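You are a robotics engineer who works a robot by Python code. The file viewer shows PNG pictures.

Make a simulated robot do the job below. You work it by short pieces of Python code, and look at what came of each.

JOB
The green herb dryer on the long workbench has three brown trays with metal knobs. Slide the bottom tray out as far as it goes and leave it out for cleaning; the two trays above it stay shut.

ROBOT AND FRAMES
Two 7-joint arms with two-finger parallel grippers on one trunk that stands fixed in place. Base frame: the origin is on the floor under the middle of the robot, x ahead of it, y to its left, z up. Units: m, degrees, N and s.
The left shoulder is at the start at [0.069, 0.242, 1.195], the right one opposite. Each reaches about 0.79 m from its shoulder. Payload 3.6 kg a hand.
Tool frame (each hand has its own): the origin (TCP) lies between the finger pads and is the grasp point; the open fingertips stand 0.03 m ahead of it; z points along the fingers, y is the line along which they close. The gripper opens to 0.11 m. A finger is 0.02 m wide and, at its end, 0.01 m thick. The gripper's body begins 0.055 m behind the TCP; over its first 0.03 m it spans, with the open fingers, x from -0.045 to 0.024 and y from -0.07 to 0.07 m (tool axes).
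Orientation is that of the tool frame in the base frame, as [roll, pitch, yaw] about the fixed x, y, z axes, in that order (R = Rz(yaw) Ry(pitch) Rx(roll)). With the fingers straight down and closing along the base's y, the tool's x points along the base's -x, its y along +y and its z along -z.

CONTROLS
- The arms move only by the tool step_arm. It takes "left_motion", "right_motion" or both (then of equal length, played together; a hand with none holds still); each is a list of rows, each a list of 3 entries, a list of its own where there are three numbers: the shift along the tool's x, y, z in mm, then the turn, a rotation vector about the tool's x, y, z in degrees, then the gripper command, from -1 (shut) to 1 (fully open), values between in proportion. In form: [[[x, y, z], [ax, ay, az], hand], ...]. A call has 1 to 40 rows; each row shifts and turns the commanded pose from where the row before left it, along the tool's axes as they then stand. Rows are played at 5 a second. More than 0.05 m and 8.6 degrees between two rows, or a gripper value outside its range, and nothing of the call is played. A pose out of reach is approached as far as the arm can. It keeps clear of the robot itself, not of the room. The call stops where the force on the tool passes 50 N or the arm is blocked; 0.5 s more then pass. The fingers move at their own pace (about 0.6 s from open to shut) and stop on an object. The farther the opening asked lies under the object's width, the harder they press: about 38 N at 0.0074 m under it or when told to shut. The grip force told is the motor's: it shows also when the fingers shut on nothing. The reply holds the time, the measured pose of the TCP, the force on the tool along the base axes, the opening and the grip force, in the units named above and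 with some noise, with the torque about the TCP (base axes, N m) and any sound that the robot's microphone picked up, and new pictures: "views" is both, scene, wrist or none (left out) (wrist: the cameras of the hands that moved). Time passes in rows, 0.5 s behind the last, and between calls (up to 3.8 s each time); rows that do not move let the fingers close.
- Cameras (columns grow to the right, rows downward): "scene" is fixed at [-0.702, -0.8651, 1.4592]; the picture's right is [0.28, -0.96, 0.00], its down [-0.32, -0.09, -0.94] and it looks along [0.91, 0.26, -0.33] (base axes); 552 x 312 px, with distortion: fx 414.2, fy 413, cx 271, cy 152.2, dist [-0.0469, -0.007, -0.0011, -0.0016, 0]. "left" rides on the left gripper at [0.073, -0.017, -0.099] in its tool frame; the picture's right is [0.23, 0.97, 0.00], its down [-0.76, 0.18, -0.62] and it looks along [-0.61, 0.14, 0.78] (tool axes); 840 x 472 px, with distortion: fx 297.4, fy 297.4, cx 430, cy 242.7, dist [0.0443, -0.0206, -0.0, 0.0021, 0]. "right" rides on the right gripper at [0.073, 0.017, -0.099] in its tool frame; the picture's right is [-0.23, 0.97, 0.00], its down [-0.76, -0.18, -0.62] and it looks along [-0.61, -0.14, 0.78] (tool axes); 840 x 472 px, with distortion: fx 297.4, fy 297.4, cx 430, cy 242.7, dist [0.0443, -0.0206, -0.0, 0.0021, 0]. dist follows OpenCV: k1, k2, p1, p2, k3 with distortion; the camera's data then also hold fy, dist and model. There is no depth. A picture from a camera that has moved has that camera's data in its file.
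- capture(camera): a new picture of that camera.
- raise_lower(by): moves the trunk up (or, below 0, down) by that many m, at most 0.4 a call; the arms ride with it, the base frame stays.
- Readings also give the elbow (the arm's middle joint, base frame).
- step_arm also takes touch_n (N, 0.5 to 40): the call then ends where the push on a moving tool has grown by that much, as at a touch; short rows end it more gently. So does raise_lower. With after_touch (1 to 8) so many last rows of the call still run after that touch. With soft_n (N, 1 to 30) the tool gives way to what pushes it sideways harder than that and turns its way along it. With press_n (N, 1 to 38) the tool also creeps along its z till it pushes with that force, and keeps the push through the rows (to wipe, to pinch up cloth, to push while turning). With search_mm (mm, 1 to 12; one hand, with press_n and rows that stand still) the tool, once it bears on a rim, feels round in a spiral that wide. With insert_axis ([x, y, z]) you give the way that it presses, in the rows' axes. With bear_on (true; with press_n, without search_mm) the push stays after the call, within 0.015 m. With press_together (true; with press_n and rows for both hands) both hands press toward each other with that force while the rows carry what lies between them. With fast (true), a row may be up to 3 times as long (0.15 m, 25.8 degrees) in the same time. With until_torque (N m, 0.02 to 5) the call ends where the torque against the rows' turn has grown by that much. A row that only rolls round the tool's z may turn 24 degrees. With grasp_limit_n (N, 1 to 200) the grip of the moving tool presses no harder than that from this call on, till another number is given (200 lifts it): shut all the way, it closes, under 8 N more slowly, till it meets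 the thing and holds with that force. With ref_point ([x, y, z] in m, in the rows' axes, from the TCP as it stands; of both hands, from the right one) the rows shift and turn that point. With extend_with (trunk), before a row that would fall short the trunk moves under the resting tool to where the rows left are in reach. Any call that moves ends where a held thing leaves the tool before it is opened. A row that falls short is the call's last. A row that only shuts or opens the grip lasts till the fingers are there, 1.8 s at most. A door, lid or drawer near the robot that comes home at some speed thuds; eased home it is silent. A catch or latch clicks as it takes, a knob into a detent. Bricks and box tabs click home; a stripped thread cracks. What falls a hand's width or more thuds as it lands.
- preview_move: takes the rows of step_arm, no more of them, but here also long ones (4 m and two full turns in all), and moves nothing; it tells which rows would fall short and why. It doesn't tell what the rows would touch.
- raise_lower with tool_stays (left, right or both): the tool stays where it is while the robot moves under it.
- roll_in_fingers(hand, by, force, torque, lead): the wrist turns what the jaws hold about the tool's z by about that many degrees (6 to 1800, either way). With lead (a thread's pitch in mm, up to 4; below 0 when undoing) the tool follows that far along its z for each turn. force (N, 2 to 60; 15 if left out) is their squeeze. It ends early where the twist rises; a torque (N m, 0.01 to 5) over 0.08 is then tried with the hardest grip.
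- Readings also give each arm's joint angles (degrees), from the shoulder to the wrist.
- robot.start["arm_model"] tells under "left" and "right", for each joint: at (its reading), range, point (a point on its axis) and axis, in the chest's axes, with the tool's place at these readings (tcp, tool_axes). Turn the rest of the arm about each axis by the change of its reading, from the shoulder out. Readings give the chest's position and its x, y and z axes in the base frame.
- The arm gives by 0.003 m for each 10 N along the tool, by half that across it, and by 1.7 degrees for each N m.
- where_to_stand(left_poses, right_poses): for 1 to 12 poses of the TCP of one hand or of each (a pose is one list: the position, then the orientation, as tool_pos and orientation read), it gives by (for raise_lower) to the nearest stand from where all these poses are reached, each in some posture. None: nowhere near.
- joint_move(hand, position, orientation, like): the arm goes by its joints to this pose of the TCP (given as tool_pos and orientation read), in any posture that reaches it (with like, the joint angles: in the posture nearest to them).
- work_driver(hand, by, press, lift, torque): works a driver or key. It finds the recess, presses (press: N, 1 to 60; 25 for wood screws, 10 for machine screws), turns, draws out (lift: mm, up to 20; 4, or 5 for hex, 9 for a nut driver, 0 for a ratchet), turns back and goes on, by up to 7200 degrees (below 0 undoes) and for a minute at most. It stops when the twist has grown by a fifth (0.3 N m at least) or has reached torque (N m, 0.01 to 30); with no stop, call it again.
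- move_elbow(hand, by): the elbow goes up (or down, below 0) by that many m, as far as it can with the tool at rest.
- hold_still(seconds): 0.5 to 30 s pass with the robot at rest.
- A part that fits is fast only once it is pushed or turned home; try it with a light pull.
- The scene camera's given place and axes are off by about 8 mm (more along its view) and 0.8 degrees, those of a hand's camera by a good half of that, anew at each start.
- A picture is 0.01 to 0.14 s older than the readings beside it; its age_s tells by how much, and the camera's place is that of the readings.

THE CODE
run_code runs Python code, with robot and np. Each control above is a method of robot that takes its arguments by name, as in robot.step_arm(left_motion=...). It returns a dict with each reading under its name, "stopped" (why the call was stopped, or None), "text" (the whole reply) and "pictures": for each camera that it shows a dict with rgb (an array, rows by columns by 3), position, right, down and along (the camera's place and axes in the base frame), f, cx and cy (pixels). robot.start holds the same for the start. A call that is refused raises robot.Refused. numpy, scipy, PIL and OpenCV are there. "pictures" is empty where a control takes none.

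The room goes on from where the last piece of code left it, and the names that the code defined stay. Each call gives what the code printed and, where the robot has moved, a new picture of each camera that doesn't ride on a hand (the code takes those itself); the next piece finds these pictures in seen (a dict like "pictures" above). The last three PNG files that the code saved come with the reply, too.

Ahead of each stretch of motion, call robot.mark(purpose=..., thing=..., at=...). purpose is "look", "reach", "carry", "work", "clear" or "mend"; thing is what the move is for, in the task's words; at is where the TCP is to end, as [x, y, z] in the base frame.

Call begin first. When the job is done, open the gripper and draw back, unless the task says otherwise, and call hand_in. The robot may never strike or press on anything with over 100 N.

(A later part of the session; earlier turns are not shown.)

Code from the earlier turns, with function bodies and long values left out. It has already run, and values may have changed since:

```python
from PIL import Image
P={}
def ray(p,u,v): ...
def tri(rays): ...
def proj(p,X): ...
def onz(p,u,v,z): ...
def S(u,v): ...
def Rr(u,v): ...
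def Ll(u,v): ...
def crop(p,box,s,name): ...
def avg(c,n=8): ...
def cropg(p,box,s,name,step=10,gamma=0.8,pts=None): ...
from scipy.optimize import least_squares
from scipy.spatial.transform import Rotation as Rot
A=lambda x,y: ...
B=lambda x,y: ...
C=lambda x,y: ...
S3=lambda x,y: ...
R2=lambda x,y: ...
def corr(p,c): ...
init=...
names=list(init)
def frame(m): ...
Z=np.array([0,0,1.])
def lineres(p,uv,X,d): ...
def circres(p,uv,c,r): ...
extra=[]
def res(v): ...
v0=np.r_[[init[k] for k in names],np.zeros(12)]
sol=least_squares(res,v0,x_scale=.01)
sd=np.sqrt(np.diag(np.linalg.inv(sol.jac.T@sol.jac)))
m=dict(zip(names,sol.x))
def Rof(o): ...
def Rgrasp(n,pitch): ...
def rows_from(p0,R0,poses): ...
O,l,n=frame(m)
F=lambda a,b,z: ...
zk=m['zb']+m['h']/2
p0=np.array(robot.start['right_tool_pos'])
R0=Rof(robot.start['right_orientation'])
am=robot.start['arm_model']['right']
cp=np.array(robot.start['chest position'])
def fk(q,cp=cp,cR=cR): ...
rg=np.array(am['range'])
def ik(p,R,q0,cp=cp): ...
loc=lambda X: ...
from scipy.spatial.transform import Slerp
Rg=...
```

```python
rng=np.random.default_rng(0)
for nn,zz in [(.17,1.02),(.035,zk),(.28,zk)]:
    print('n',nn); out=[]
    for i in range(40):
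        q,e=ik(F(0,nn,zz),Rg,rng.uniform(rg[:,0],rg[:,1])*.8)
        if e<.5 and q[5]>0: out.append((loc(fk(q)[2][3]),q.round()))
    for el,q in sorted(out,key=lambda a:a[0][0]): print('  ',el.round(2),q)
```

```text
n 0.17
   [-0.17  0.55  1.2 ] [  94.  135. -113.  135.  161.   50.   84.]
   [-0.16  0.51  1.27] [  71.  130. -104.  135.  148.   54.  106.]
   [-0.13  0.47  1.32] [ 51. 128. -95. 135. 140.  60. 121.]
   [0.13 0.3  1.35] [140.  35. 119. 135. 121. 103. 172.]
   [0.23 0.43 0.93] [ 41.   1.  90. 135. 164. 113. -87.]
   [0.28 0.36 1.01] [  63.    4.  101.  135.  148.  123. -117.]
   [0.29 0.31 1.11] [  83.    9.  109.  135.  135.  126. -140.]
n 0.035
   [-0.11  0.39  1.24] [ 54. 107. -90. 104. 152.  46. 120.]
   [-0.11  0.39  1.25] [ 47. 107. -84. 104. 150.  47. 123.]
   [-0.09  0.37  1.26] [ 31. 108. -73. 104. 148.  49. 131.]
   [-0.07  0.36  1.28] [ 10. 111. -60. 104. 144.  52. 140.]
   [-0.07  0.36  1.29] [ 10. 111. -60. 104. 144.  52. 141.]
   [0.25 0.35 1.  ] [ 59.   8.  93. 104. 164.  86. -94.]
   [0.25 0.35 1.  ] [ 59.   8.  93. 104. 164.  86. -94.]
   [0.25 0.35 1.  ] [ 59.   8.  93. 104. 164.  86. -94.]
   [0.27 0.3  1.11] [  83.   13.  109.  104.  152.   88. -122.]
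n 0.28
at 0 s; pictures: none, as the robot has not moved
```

```python
robot.mark(purpose="reach",thing="bottom tray's knob",at=[float(v) for v in F(0,.035,zk)])
r=robot.raise_lower(by=0.1,tool_stays='right'); print(r['text'])
p0=np.array(r['right_tool_pos']);R0=Rof(r['right_orientation'])
Rg=Rgrasp(n,22)
poses=[(F(-.02,.17,1.03),Rg,0),(F(0,.075,zk+.01),Rg,0),(F(0,.035,zk),Rg,0),(F(0,.15,zk),Rg,0),(F(0,.22,zk),Rg,0),(F(0,.26,zk),Rg,0),(F(0,.30,zk),Rg,0),(F(0,.35,zk+.02),Rg,0)]
print(robot.preview_move(right_motion=rows_from(p0,R0,poses))['text'])
```

```text
clock: 2.0
left_tool_pos: [0.4098, -0.0388, 1.2489]
left_orientation: [180.0, -0.1, -179.8]
left_wrist_force: [-0.3, 0.4, 0.2]
left_wrist_torque: [0.02, 0.01, 0.0]
left_opening: 0.1102
left_grip_force: 0.1
left_joint angles: [124.2, 4.1, -101.2, 84.7, -90.9, 102.7, -135.7]
left_elbow: [0.318, 0.2371, 1.4515]
right_tool_pos: [0.0772, -0.5975, 1.1712]
right_orientation: [180.0, -0.1, 180.0]
right_wrist_force: [0.2, -0.7, -0.1]
right_wrist_torque: [-0.01, 0.01, 0.0]
right_opening: 0.1102
right_grip_force: 0.1
right_joint angles: [97.3, 29.3, 77.8, 117.1, 40.9, 121.1, -8.8]
right_elbow: [0.3018, -0.4185, 1.3183]
trunk travel left (down, up): [-0.411, 0.352]
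chest position: [0.0241, 0.0001, 1.2968]
chest axes: [[0.9977, 0.0, -0.0672], [0.0, 1.0, 0.0003], [0.0672, -0.0003, 0.9977]]
every row is in reach
at 2 s; pictures: scene
```

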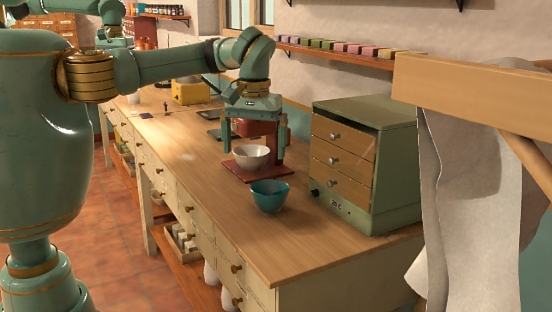

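```python
ps=np.array(robot.start['right_tool_pos']);Rs=Rof(robot.start['right_orientation'])
def camat(p,R):
    q=dict(P['right']); T=R@Rs.T
    q['position']=p+T@(q['position']-ps)
    for k in ['right','down','along']: q[k]=T@q[k]
    return q
bc=F(m['bl'],m['bn'],m['bz'])
for pp in [(-.02,.17,1.03),(-.02,.2,1.02),(-.01,.15,1.0),(0,.08,.98),(0,.035,zk),(0,.1,zk)]:
    c=camat(F(*pp),Rg)
    print(pp,proj(c,[F(0,m['kn'],zk),F(m['w'],0,m['zb']),F(-m['w'],0,m['zb']),bc-n*.059,bc+l*.059,bc+n*.059,bc-l*.059]).round().tolist())
c=camat(np.zeros(3),np.eye(3)); print(proj(c,np.array([[0,.025,.03],[0,.025,-.05],[0,.04,-.05],[0,0,0.],[0,0,.03]])))
```

```text
(-0.02, 0.17, 1.03) [[406.0, 122.0], [287.0, 166.0], [563.0, 100.0], [280.0, 237.0], [201.0, 312.0], [251.0, 383.0], [337.0, 288.0]]
(-0.02, 0.2, 1.02) [[401.0, 89.0], [285.0, 138.0], [555.0, 69.0], [278.0, 203.0], [201.0, 273.0], [250.0, 335.0], [334.0, 248.0]]
(-0.01, 0.15, 1.0) [[409.0, 103.0], [273.0, 157.0], [591.0, 78.0], [262.0, 237.0], [167.0, 326.0], [220.0, 417.0], [327.0, 299.0]]
(0, 0.08, 0.98) [[424.0, 149.0], [250.0, 204.0], [660.0, 112.0], [230.0, 320.0], [102.0, 450.0], [164.0, 610.0], [311.0, 430.0]]
(0, 0.035, np.float64(0.9728841909121533)) [[428.0, 210.0], [226.0, 254.0], [708.0, 158.0], [195.0, 409.0], [62.0, 557.0], [227.0, 603.0], [287.0, 577.0]]
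(0, 0.1, np.float64(0.9728841909121533)) [[418.0, 113.0], [249.0, 176.0], [649.0, 80.0], [229.0, 284.0], [102.0, 406.0], [159.0, 555.0], [308.0, 380.0]]
[[480.863  186.7772]
 [520.8476 327.4772]
 [579.7633 319.9816]
 [430.3031 233.6564]
 [430.2326 197.3062]]
at 2 s; pictures: none, as the robot has not moved
```

```python
def seg(pa,Ra,pb,Rb,N,ga,gb,ease=True):
    sl=Slerp([0,1],Rot.from_matrix([Ra,Rb])); out=[]
    for i in range(1,N+1):
        t=i/N; s=(3*t*t-2*t**3)*.7+.3*t if ease else t
        out.append((pa+(pb-pa)*s,sl(min(s,1)).as_matrix(),ga+(gb-ga)*t))
    return out
pa=F(-.02,.19,1.02)
rows=rows_from(p0,R0,seg(p0,R0,pa,Rg,16,1,-.2))
r=robot.step_arm(right_motion=rows); print(r['text'])
V1=avg('right',5)
Image.fromarray(V1['rgb']).resize((1680,944),Image.LANCZOS).save('right.png')
```

```text
Traceback (most recent call last):
  File "code10", line 10, in <module>
    r=robot.step_arm(right_motion=rows); print(r['text'])
Refused: row 4 steps farther than a row can; nothing moved
at 2 s; pictures: scene
```

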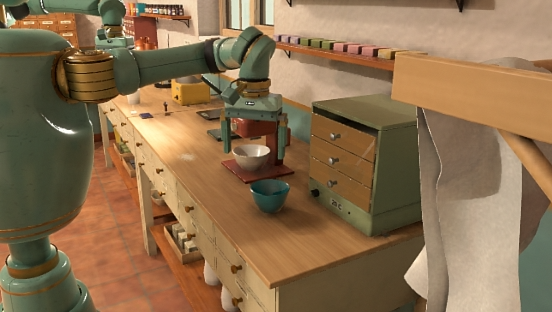

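```python
print(R0,Rg,Rot.from_matrix(R0.T@Rg).as_rotvec(degrees=True),np.degrees(Rot.from_matrix(R0.T@Rg).magnitude()))
print(rows[3]); print(n,l)
```

```text
[[-1.      0.     -0.0017]
 [ 0.      1.      0.    ]
 [ 0.0017  0.     -1.    ]] [[ 0.2692 -0.6955  0.6662]
 [-0.2606 -0.7185 -0.6449]
 [ 0.9272 -0.     -0.3746]] [  78.4994   31.6893 -116.1614] 143.7352704190515
[[-10.004625376122013, -2.475215066521844, 9.257852424127734], [4.986705361585504, 2.013072554338616, -7.379195960484712], 0.7]
[-0.7185  0.6955  0.    ] [0.6955 0.7185 0.    ]
at 2 s; pictures: none, as the robot has not moved
```

```python
Rg=Rgrasp(n,22)@np.diag([-1,-1,1.])
print(np.degrees(Rot.from_matrix(R0.T@Rg).magnitude()))
for pp in [(-.02,.19,1.0),(-.01,.17,.99),(-.01,.15,.98),(0,.08,.975),(0,.035,zk),(0,.1,zk)]:
    c=camat(F(*pp),Rg)
    print(pp,loc(c['position']),proj(c,[F(0,m['kn'],zk),F(m['w'],0,m['zb']),F(-m['w'],0,m['zb']),bc-n*.059,bc+l*.059,bc+n*.059,bc-l*.059]).round().tolist())
poses=[(F(-.01,.17,.99),Rg,0),(F(0,.075,zk),Rg,0),(F(0,.035,zk),Rg,0),(F(0,.15,zk),Rg,0),(F(0,.22,zk),Rg,0),(F(0,.26,zk),Rg,0),(F(0,.30,zk),Rg,0),(F(0,.35,zk+.02),Rg,0)]
print(robot.preview_move(right_motion=rows_from(p0,R0,poses))['text'])
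cropg(seen['scene'],(190,20,320,170),7,'a.png')
```

```text
79.64562345836039
(-0.02, 0.19, 1.0) [-0.0033  0.3089  0.9703] [[461.0, 153.0], [609.0, 76.0], [321.0, 148.0], [665.0, 44.0], [869.0, -12.0], [843.0, -24.0], [607.0, 37.0]]
(-0.01, 0.17, 0.99) [0.0067 0.2889 0.9603] [[452.0, 168.0], [608.0, 87.0], [306.0, 160.0], [669.0, 57.0], [884.0, 8.0], [771.0, 54.0], [605.0, 55.0]]
(-0.01, 0.15, 0.98) [0.0067 0.2689 0.9503] [[454.0, 182.0], [621.0, 96.0], [299.0, 172.0], [695.0, 68.0], [857.0, 57.0], [-360.0, 589.0], [634.0, 69.0]]
(0, 0.08, 0.975) [0.0167 0.1989 0.9453] [[438.0, 205.0], [667.0, 88.0], [237.0, 189.0], [826.0, 40.0], [-108081.0, 34702.0], [13087.0, -2843.0], [828.0, 8.0]]
(0, 0.035, np.float64(0.9728841909121533)) [0.0167 0.1539 0.9432] [[433.0, 227.0], [738.0, 73.0], [181.0, 202.0], [676.0, 146.0], [520877.0, -121269.0], [-30.0, 292.0], [6635398346.0, -2274452807.0]]
(0, 0.1, np.float64(0.9728841909121533)) [0.0167 0.2189 0.9432] [[440.0, 203.0], [646.0, 98.0], [257.0, 189.0], [767.0, 62.0], [-4297.0, 1834.0], [224291536.0, -61503931.0], [720.0, 58.0]]
every row is in reach
at 2 s; pictures: scene, a.png
```

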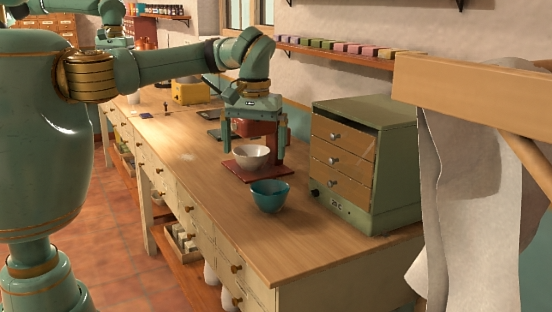

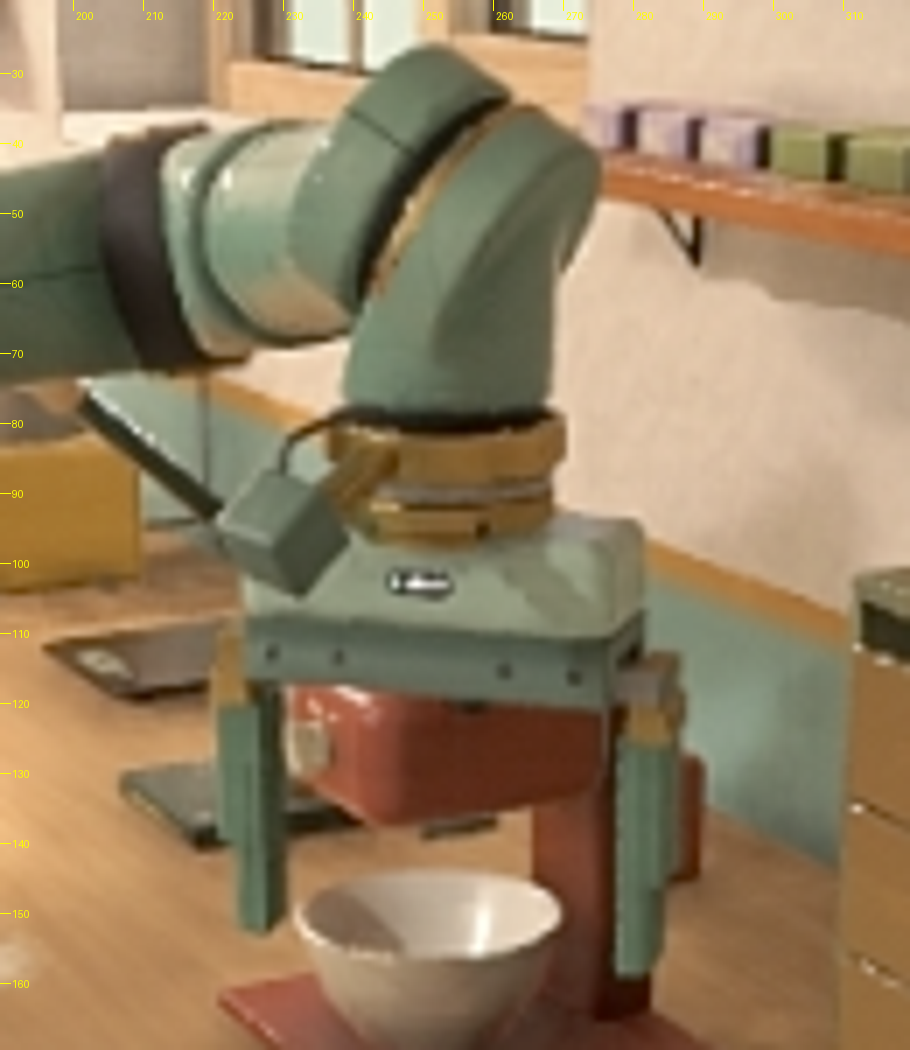

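```python
pa=F(-.005,.155,.976)
rows=rows_from(p0,R0,seg(p0,R0,pa,Rg,16,1,-.2))
r=robot.step_arm(right_motion=rows); print(r['text'])
V1=avg('right',5)
Image.fromarray(V1['rgb']).resize((1680,944),Image.LANCZOS).save('right.png')
```

```text
clock: 5.7
left_tool_pos: [0.4106, -0.0395, 1.2497]
left_orientation: [180.0, -0.1, -179.8]
left_wrist_force: [-0.2, 0.7, 0.0]
left_wrist_torque: [0.01, -0.01, 0.01]
left_opening: 0.1102
left_grip_force: 0.1
left_joint angles: [124.3, 4.1, -101.2, 84.7, -90.9, 102.8, -135.7]
left_elbow: [0.318, 0.2371, 1.4515]
right_tool_pos: [0.2688, -0.6375, 0.9771]
right_orientation: [-179.9, 67.8, 136.0]
right_wrist_force: [0.1, 0.4, -1.2]
right_wrist_torque: [0.0, 0.02, -0.01]
right_opening: 0.044
right_grip_force: 0.1
right_joint angles: [82.1, 18.6, 136.3, 113.1, 153.0, 105.9, 22.5]
right_elbow: [0.3247, -0.3589, 1.2153]
right joints allow a turn about the tool's z of: [170.0, -210.0]
trunk travel left (down, up): [-0.411, 0.352]
chest position: [0.0243, 0.0003, 1.2966]
chest axes: [[0.9977, 0.0, -0.0674], [0.0, 1.0, 0.0002], [0.0674, -0.0002, 0.9977]]
at 6 s; pictures: scene, right.png
```

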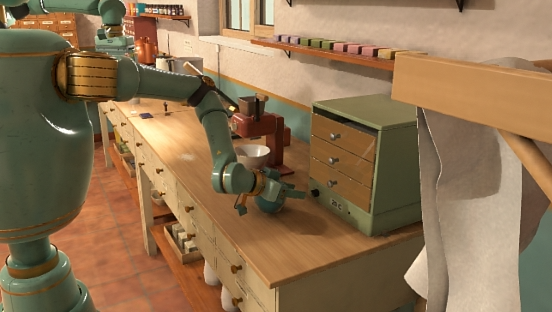

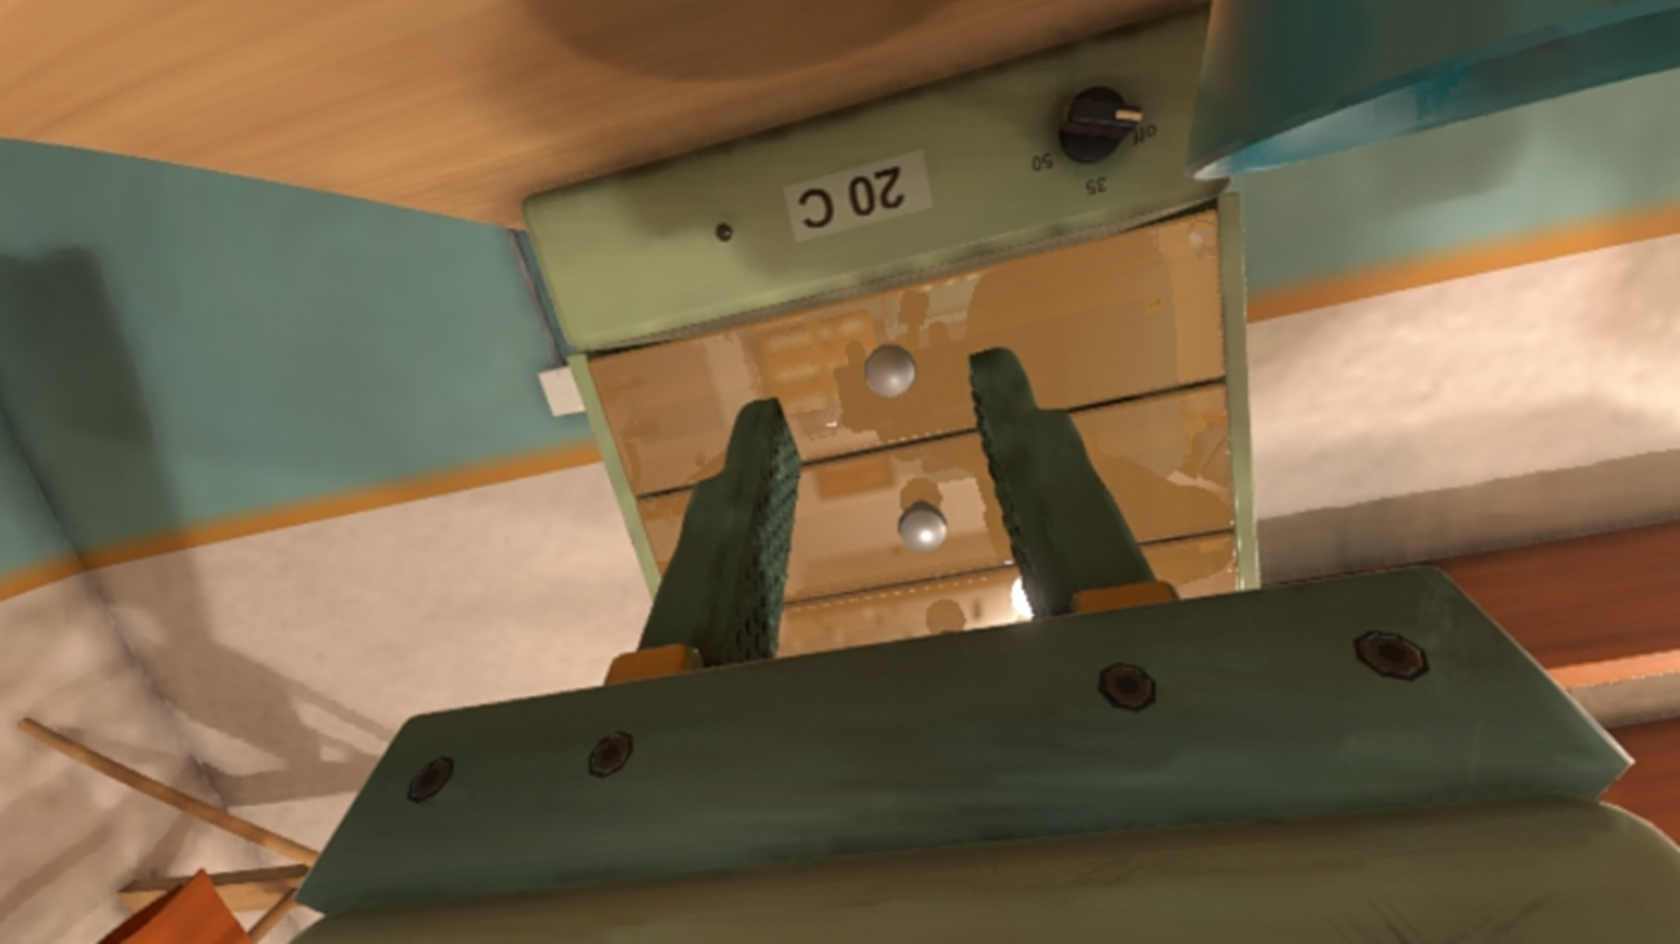

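```python
cropg(V1,(560,0,840,140),6,'a.png')
cropg(V1,(250,60,530,290),5,'b.png')
cropg(V1,(420,60,660,300),5,'c.png')
```

```text
at 6 s; pictures: a.png, b.png, c.png
```

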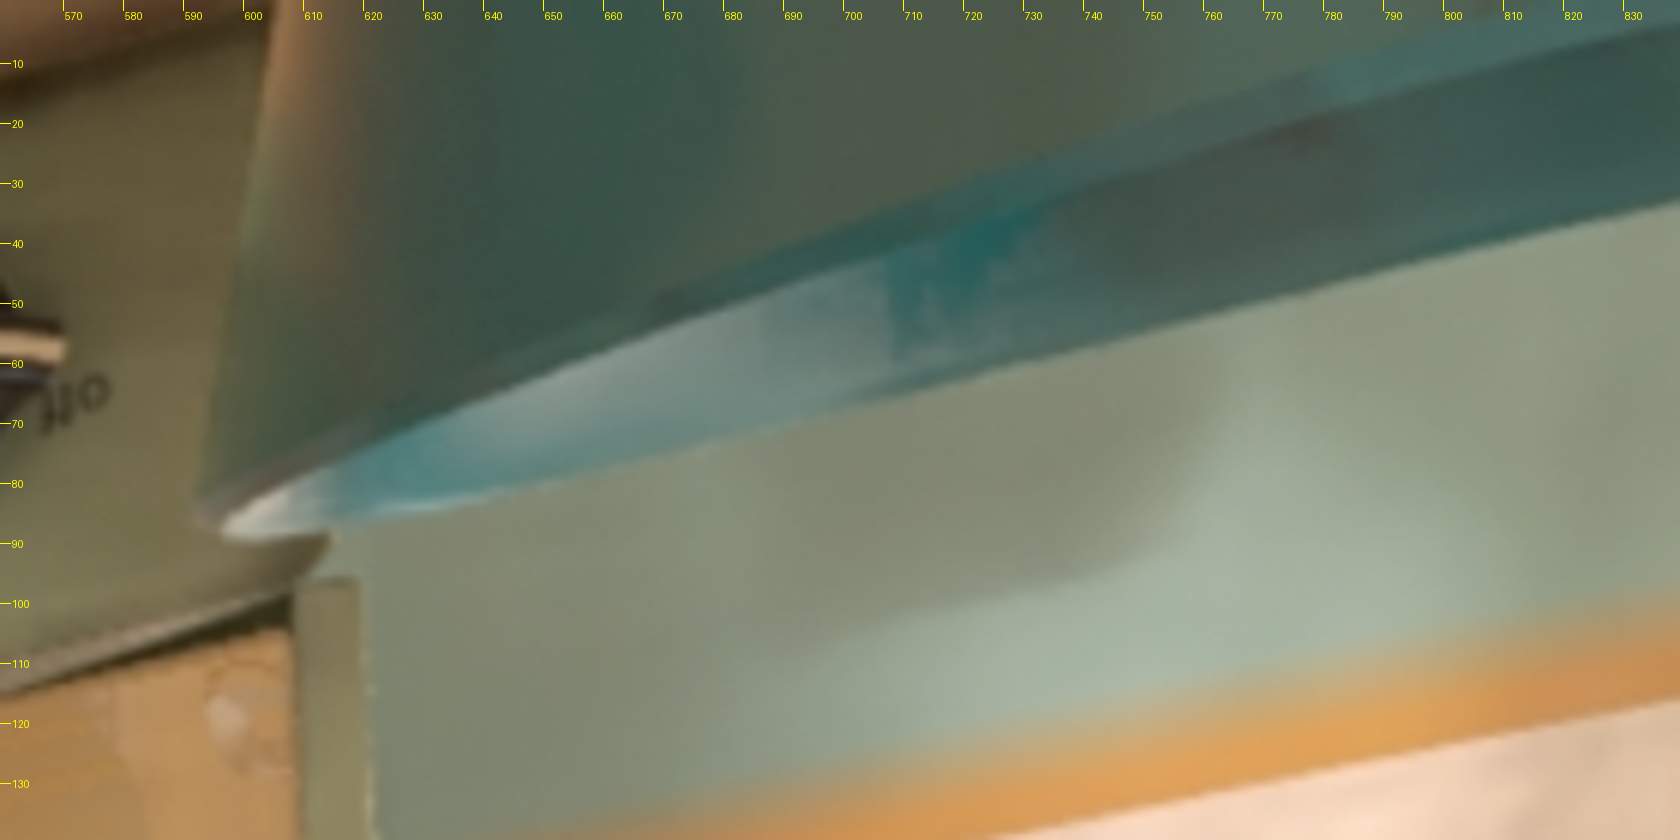

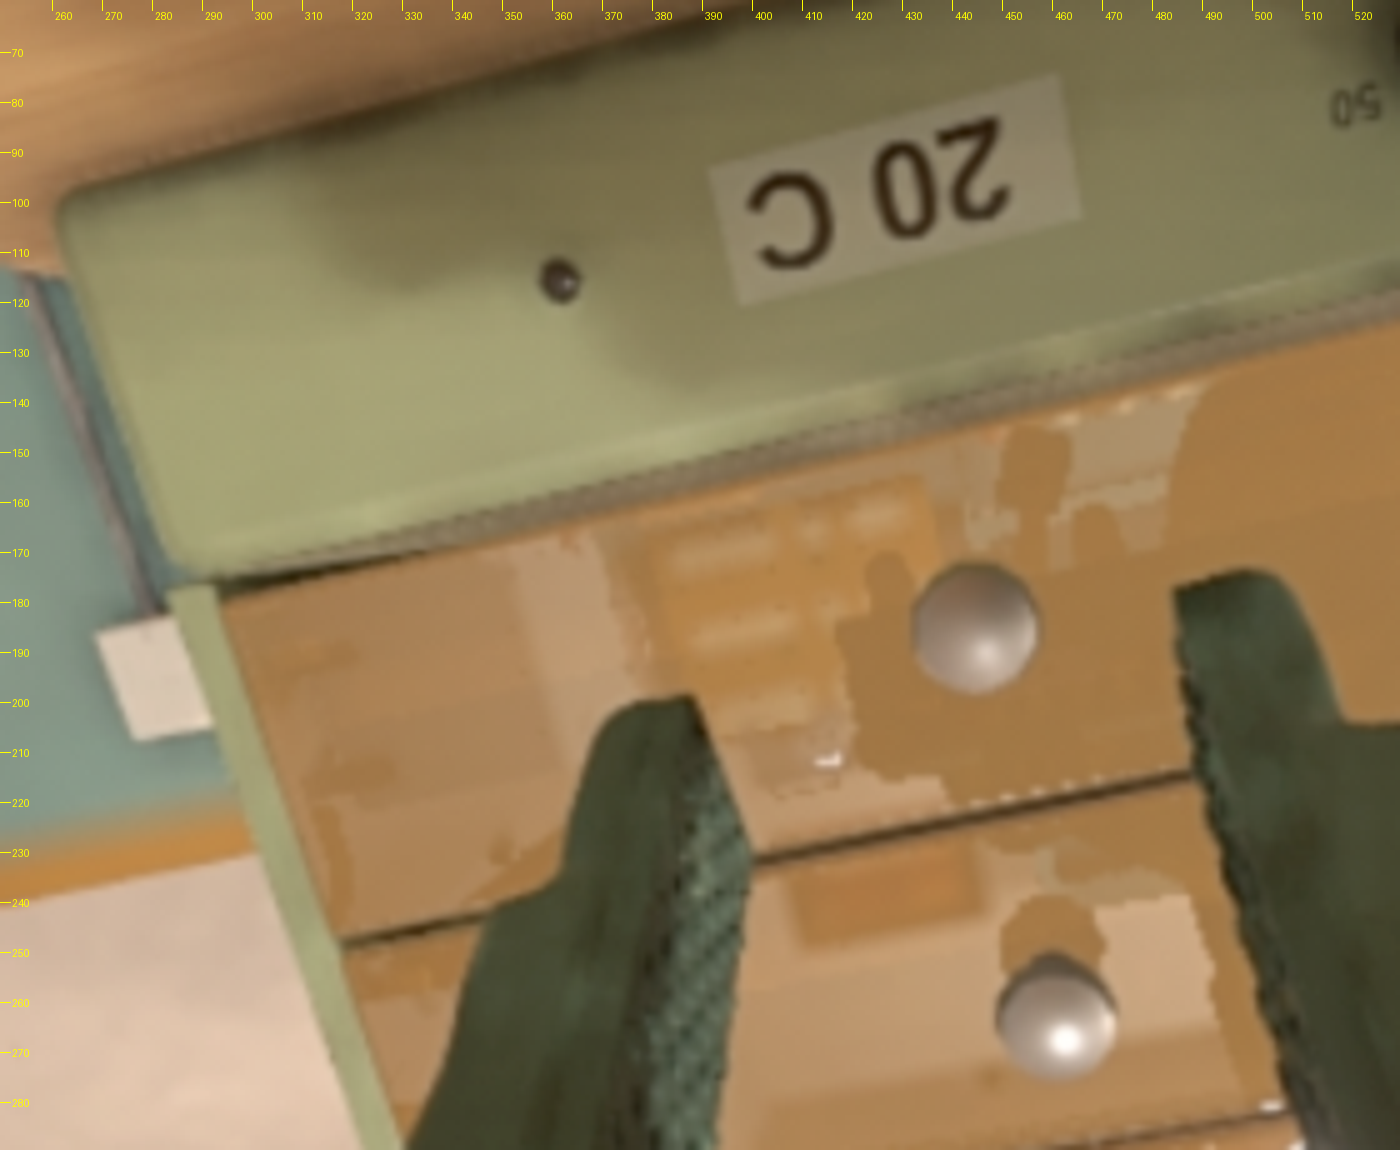

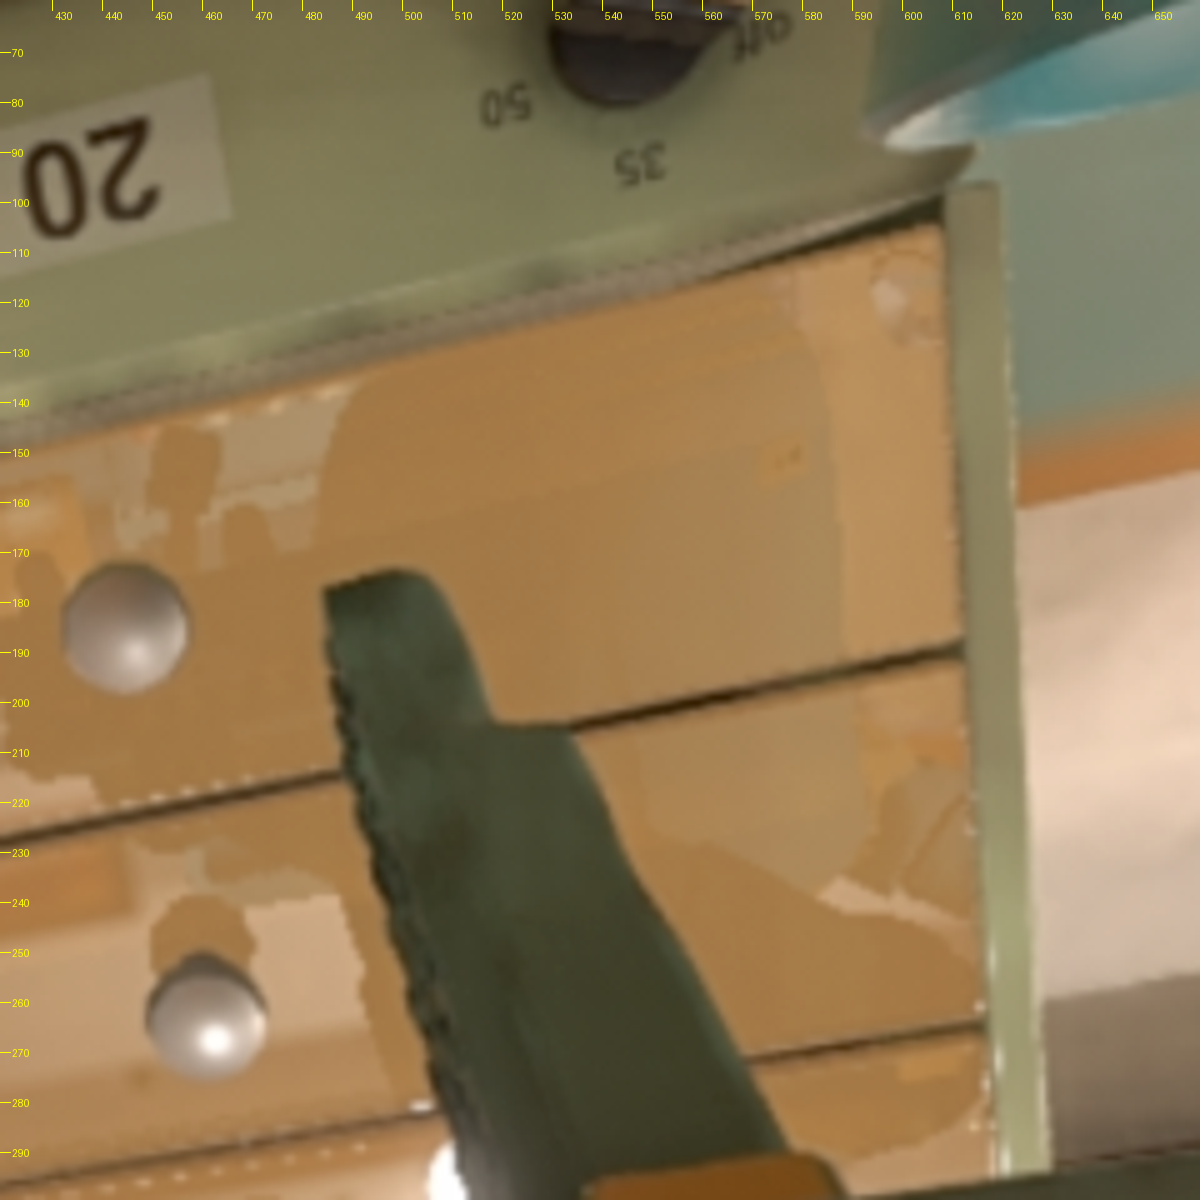

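```python
A1=lambda x,y:(560+x/6-.5,y/6-.5)
B1=lambda x,y:(250+x/5-.5,60+y/5-.5)
C1=lambda x,y:(420+x/5-.5,60+y/5-.5)
p1=np.array(r['right_tool_pos']);R1=Rof(r['right_orientation'])
init=dict(m); init.update(zl=.942,kz=0.0,kr=.011,fz=.03); names=list(init)
def ex1(m,F,l,n,cr):
    c=corr(V1,cr); c0=corr(P['right'],cr); R=[]
    def pt(uv,X,sg=.5,c=c): R.extend((proj(c,X)[0]-uv)/sg)
    zk=m['zb']+m['h']/2
    pt(B1(560,281),F(m['dl'],m['nb'],m['zd']),1)
    pt(B1(895,192),F(0,m['nb'],m['zd']),1)
    pt(B1(976,628),F(0,m['kn'],zk+m['kz']));pt(B1(1056,1021),F(0,m['kn'],zk+m['h']+m['kz']))
    R.append(m['kz']/.001)
    R.append((np.linalg.norm(np.diff(proj(c,[F(m['kr'],m['kn'],zk),F(-m['kr'],m['kn'],zk)]),axis=0))-128/5))
    pt(B1(221,602),F(-m['w'],0,m['zl']),1);pt(C1(943,221),F(m['w'],0,m['zl']),1)
    R+=lineres(c,B1(850,452),F(0,0,m['zl']),l)
    pt(B1(340,946),F(-m['w'],0,m['zb']+m['h']),1);pt(C1(963,649),F(m['w'],0,m['zb']+m['h']),1);pt(C1(984,1025),F(m['w'],0,m['zb']+2*m['h']),1)
    for uv in [B1(150,168),B1(640,38),A1(150,55)]: R+=lineres(c,uv,F(0,m['nb']-.003,m['zt']),l)
    bc=F(m['bl'],m['bn'],m['bz'])
    for uv in [(400,436),(700,316),(1100,188),(1600,48),(450,509),(800,417),(1200,317),(1600,222)]: R+=circres2(c,A1(*uv),bc,m['br']-.002)
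    for uv,X in [(B1(693,695),[.01,-.022,m['fz']]),(B1(752,855),[-.01,-.022,m['fz']]),(B1(1173,590),[.01,.022,m['fz']])]: pt(uv,p1+R1@np.array(X),2.5)
    for uv,X in [((650,426),[.01,-.055,m['fz']]),((681,485),[-.01,-.055,m['fz']]),((1120,322),[.01,.055,m['fz']]),((1118,388),[-.01,.055,m['fz']])]: pt(R2(*uv),ps+Rs@np.array(X),2.5,c0)
    R.append((m['fz']-.03)/.001)
    return R
def circres2(p,uv,c,rad):
    o,d=ray(p,*uv); h=d[:2]/np.linalg.norm(d[:2]); w=c[:2]-o[:2]; t0=w@h; dd=np.sqrt(max(rad**2-(w@w-t0**2),1e-8))
    e=[((o[2]+t*d[2]/np.linalg.norm(d[:2]))-c[2])/t*p['f'] for t in (t0-dd,t0+dd)]
    near = uv[1] < 88-(uv[0]-595)*(70/245)
    return [e[0] if near else e[1]]
extra=[ex1]
sol=least_squares(res,np.r_[[init[k] for k in names],sol.x[-12:]],x_scale=.01,loss='soft_l1',f_scale=1.5)
cov=np.linalg.inv(sol.jac.T@sol.jac); sd=np.sqrt(np.diag(cov))
m=dict(zip(names,sol.x))
for k,a,b in zip(names,sol.x,sd): print(k,round(a,4),round(b,4))
print(np.degrees(m['yaw']),sol.x[len(names):],sol.cost); print(sol.fun.round(1))
i,j=names.index('zl'),names.index('bz'); print('gap',m['zl']-m['bz'],np.sqrt(cov[i,i]+cov[j,j]-2*cov[i,j]))
O,l,n=frame(m); print('knob',F(0,m['kn'],m['zb']+m['h']/2+m['kz']),'tcp',loc(p1))
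```

```text
x 0.3778 0.0009
y -0.745 0.0014
yaw 2.3654 0.0046
zt 0.8634 0.0012
zb 0.9328 0.001
h 0.0694 0.0006
w 0.1361 0.001
kn 0.0227 0.0009
dl -0.0596 0.0006
zd 0.8961 0.001
nb -0.0039 0.001
bl 0.1308 0.0014
bn 0.1436 0.0015
bz 0.9308 0.0008
br 0.0591 0.0004
cl -0.1823 0.002
cn 0.3191 0.0018
tyaw -0.0085 0.0058
ztop 1.1685 0.0021
W 0.144 0.0019
D 0.2821 0.0053
zl 0.9346 0.0008
kz -0.0009 0.0006
kr 0.0104 0.0004
fz 0.0293 0.001
135.5292177225867 [-0.0054  0.0083  0.0033 -0.0114  0.0035 -0.0035 -0.0044 -0.0032  0.0031
  0.0016 -0.0003  0.007 ] 23.271339133373957
[-0.9  1.4  0.3 -1.2  0.4 -0.4 -1.2 -0.9  0.9  0.3 -0.   1.3  2.  -0.1
  0.2  0.6 -0.1 -0.2  0.7 -0.7 -0.   0.1 -0.3  0.2  1.6 -0.7 -1.3  1.2
 -0.4 -0.3 -0.2  0.4  0.1  0.3 -0.8  0.8 -0.1  0.4 -0.5  1.7  0.2 -0.7
 -0.4 -0.7 -0.4  0.1 -0.1  0.1 -0.  -0.3  0.  -1.3 -0.  -0.2  1.4  0.6
  1.3  0.4 -0.   0.5 -0.2  0.4 -0.4 -0.3 -0.7 -0.2 -0.2  0.4  0.4  0.5
  0.5 -0.3 -0.6 -0.7 -0.4  0.2 -0.3 -1.4  0.2  0.6  0.  -0.3  0.3 -0.
  0.1  0.6  0.1 -0.3 -0.9 -0.  -0.2 -0.6 -0.1  0.4 -0.1 -0.3 -0.6 -0.
  0.   0.   0.2 -0.6  0.1  1.  -0.3 -0.6  0.3  0.4  0.7 -0.4 -0.3 -0.1
  0.5 -0.1  0.6  0.2 -1.1  0.3 -0.1 -1.1  0.6 -0.3 -0.2 -1.  -0.4  1.7
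 -0.7]
gap 0.0037876718258607056 0.0006968481739019356
knob [ 0.3616 -0.7291  0.9666] tcp [0.0004 0.1531 0.9771]
at 6 s; pictures: none, as the robot has not moved
```

```python
zk=m['zb']+m['h']/2+m['kz']
pg=F(0,.037,zk+.0055)
robot.mark(purpose="reach",thing="bottom tray's knob",at=[float(v) for v in pg])
Rg2=Rgrasp(n,22)@np.diag([-1,-1,1.])
rows=rows_from(p1,R1,seg(p1,R1,pg,Rg2,9,-.2,-.2))
r=robot.step_arm(right_motion=rows); print(r['text'])
p2=np.array(r['right_tool_pos']);R2m=Rof(r['right_orientation']); print(loc(p2))
V2=avg('right',4)
c=corr(V2,sol.x[-6:])
pts=proj(c,[F(0,m['kn'],zk),F(m['w'],0,m['zl']),F(-m['w'],0,m['zl']),F(m['w'],0,m['zb']+m['h']),F(-m['w'],0,m['zb']+m['h']),F(m['dl'],m['nb'],m['zd'])]); print(pts)
cropg(V2,(0,0,840,472),2,'right.png',step=50,pts=pts)
```

```text
clock: 8.1
left_tool_pos: [0.4106, -0.0395, 1.2497]
left_orientation: [180.0, -0.1, -179.8]
left_wrist_force: [0.7, 0.0, -0.2]
left_wrist_torque: [0.03, 0.03, -0.02]
left_opening: 0.1102
left_grip_force: 0.0
left_joint angles: [124.3, 4.1, -101.2, 84.7, -90.9, 102.8, -135.7]
left_elbow: [0.318, 0.2371, 1.4515]
right_tool_pos: [0.3502, -0.7181, 0.9715]
right_orientation: [-179.3, 68.4, 135.9]
right_wrist_force: [0.0, -0.3, 0.1]
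right_wrist_torque: [-0.03, 0.01, 0.0]
right_opening: 0.044
right_grip_force: 0.0
right_joint angles: [87.4, 27.3, 136.7, 89.0, 157.4, 77.9, 28.3]
right_elbow: [0.3066, -0.4023, 1.2425]
right joints allow a turn about the tool's z of: [160.0, -210.0]
trunk travel left (down, up): [-0.411, 0.352]
chest position: [0.0244, 0.0003, 1.2966]
chest axes: [[0.9977, 0.0, -0.0674], [0.0, 1.0, 0.0002], [0.0674, -0.0002, 0.9977]]
[-0.0001  0.0385  0.9715]
[[437.9697 222.5816]
 [744.3331  74.015 ]
 [187.4089 204.2556]
 [734.9482 227.7021]
 [236.1323 311.3546]
 [293.7969  96.1647]]
at 8 s; pictures: scene, right.png
```

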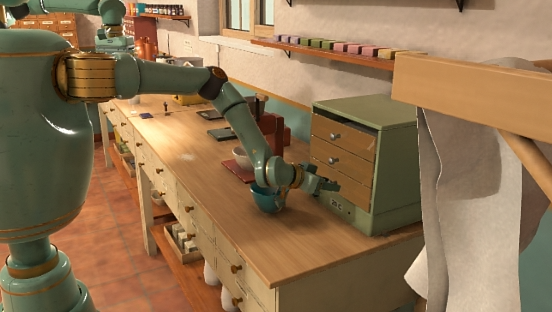

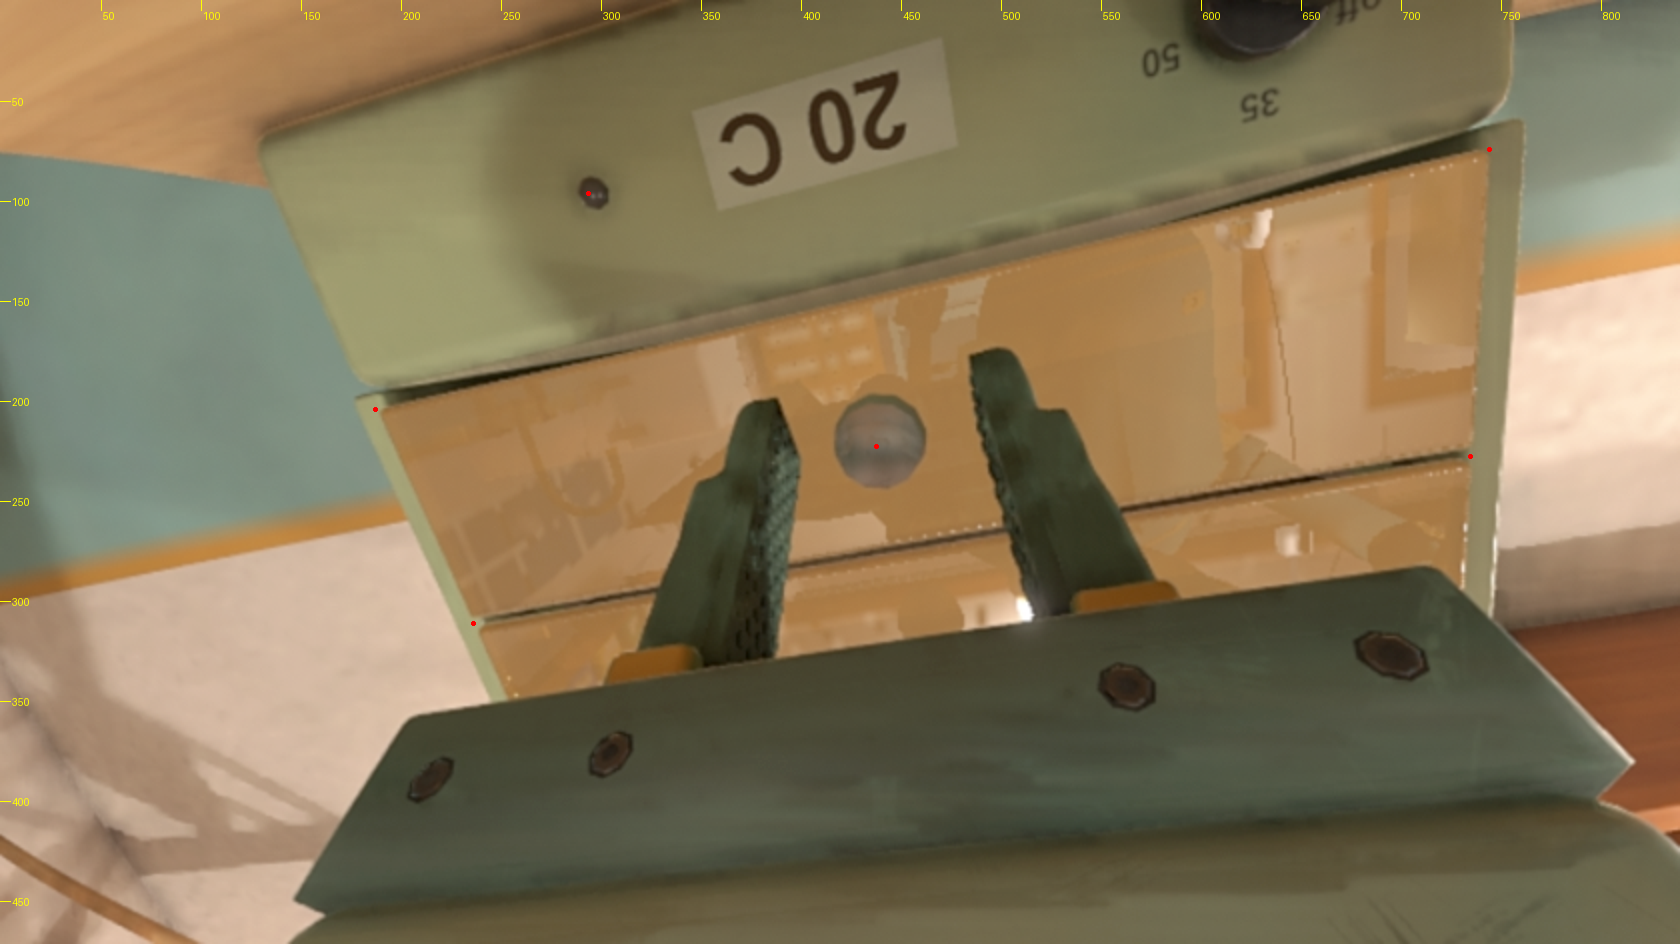

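```python
robot.mark(purpose="work",thing="bottom tray",at=[float(v) for v in pg+n*.07])
d=R2m.T@(-n*2.5)
r=robot.step_arm(right_motion=[[list(map(float,d)),[0,0,0],-.45],[[0,0,0],[0,0,0],-1]])
def show(r):
    print(r['stopped'],'pos',loc(np.array(r['right_tool_pos'])),r['right_orientation'],'F(l,n,z)',np.array([l,n,Z])@np.array(r['right_wrist_force']),'T',r['right_wrist_torque'],r['right_opening'],r['right_grip_force'],r['right_joint angles'],[x for x in r['text'].split('\n') if 'sound' in x or 'hear' in x])
show(r); pgrip=np.array(r['right_tool_pos'])
if .012<r['right_opening']<.026:
    Rc=Rof(r['right_orientation']); d=Rc.T@n
    r=robot.step_arm(right_motion=[[list(map(float,d*5)),[0,0,0],-1]]*14,soft_n=4,touch_n=15); show(r)
V3=avg('right',3)
cropg(V3,(0,0,840,472),2,'right.png',step=50)
```

```text
None pos [-0.0003  0.0354  0.9728] [179.9, 68.5, 135.0] F(l,n,z) [0.0831 1.3428 0.6   ] T [-0.04, -0.13, 0.03] 0.0215 38.8 [87.2, 27.7, 137.0, 88.1, 157.5, 77.5, 28.6] []
None pos [0.0011 0.1054 0.9718] [179.6, 68.4, 135.1] F(l,n,z) [ 0.3477 -0.6396  0.5   ] T [-0.12, 0.04, -0.27] 0.0215 38.1 [84.8, 22.2, 136.4, 103.5, 155.5, 94.2, 24.7] []
at 12 s; pictures: scene, right.png
```

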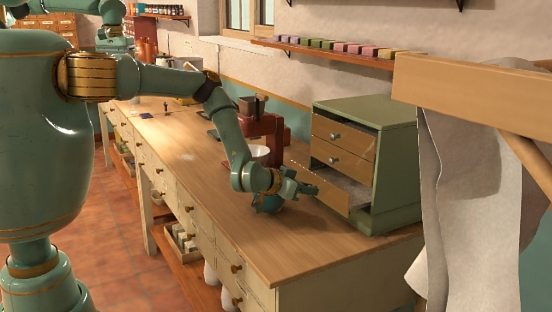

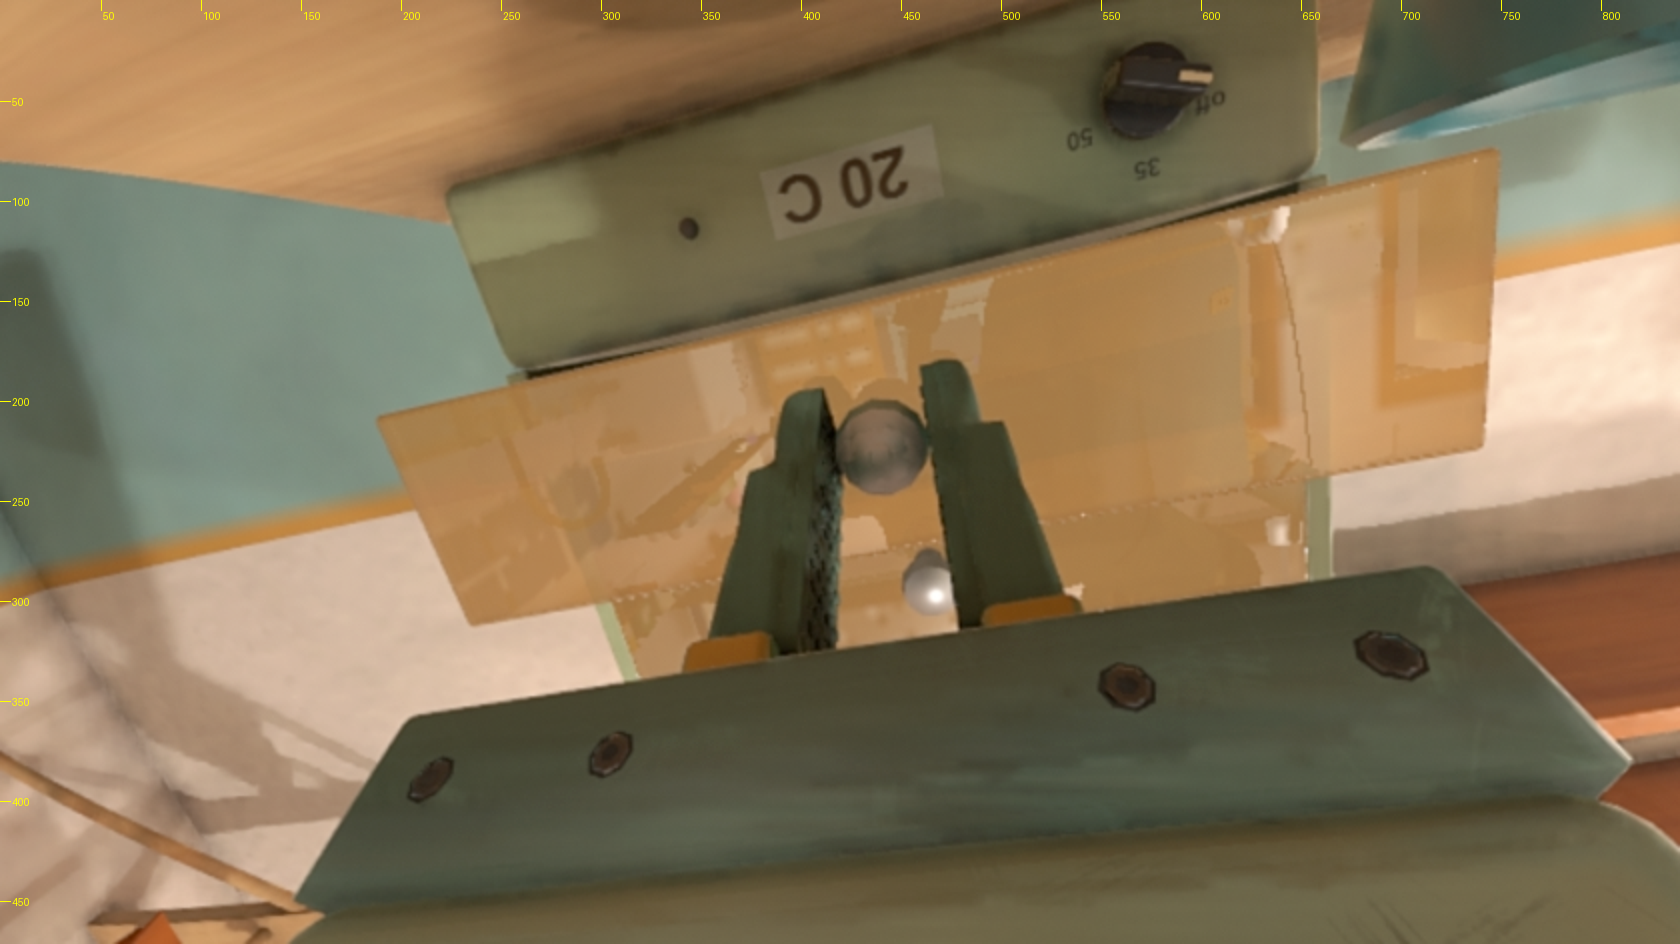

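```python
robot.mark(purpose="work",thing="bottom tray",at=[float(v) for v in pgrip+n*.22])
Rc=Rof(r['right_orientation']); d=Rc.T@n
r=robot.step_arm(right_motion=[[list(map(float,d*5)),[0,0,0],-1]]*30,soft_n=4,touch_n=8); show(r); print(r['text'])
V4=avg('right',3)
cropg(V4,(0,0,840,472),2,'right.png',step=50)
cropg(avg('scene',3),(160,80,440,260),6,'a.png')
```

```text
stopped in row 26 (right hand): the force on the tool changed by as much as was asked; the commanded pose now lies on the row's line, as far along as the tool got pos [0.0014 0.2258 0.9717] [178.0, 68.0, 133.9] F(l,n,z) [ 2.8192 -1.016  -0.2   ] T [0.05, -0.1, 0.2] 0.0213 37.5 [72.9, 13.4, 139.9, 122.7, 152.9, 123.9, 19.6] []
clock: 17.8
left_tool_pos: [0.4106, -0.0387, 1.2494]
left_orientation: [180.0, -0.1, -179.8]
left_wrist_force: [0.3, -1.0, 0.7]
left_wrist_torque: [0.01, 0.01, -0.01]
left_opening: 0.1102
left_grip_force: 0.0
left_joint angles: [124.3, 4.1, -101.2, 84.7, -90.9, 102.7, -135.7]
left_elbow: [0.318, 0.2371, 1.4515]
right_tool_pos: [0.2176, -0.5859, 0.9717]
right_orientation: [178.0, 68.0, 133.9]
right_wrist_force: [2.7, 1.3, -0.2]
right_wrist_torque: [0.05, -0.1, 0.2]
right_opening: 0.0213
right_grip_force: 37.5
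right_joint angles: [72.9, 13.4, 139.9, 122.7, 152.9, 123.9, 19.6]
right_elbow: [0.3151, -0.3309, 1.1706]
right joints allow a turn about the tool's z of: [170.0, -200.0]
trunk travel left (down, up): [-0.41, 0.353]
chest position: [0.0246, -0.0005, 1.2964]
chest axes: [[0.9977, 0.0, -0.0675], [0.0, 1.0, 0.0002], [0.0675, -0.0002, 0.9977]]
stopped in row 26 (right hand): the force on the tool changed by as much as was asked; the commanded pose now lies on the row's line, as far along as the tool got
at 18 s; pictures: scene, right.png, a.png
```

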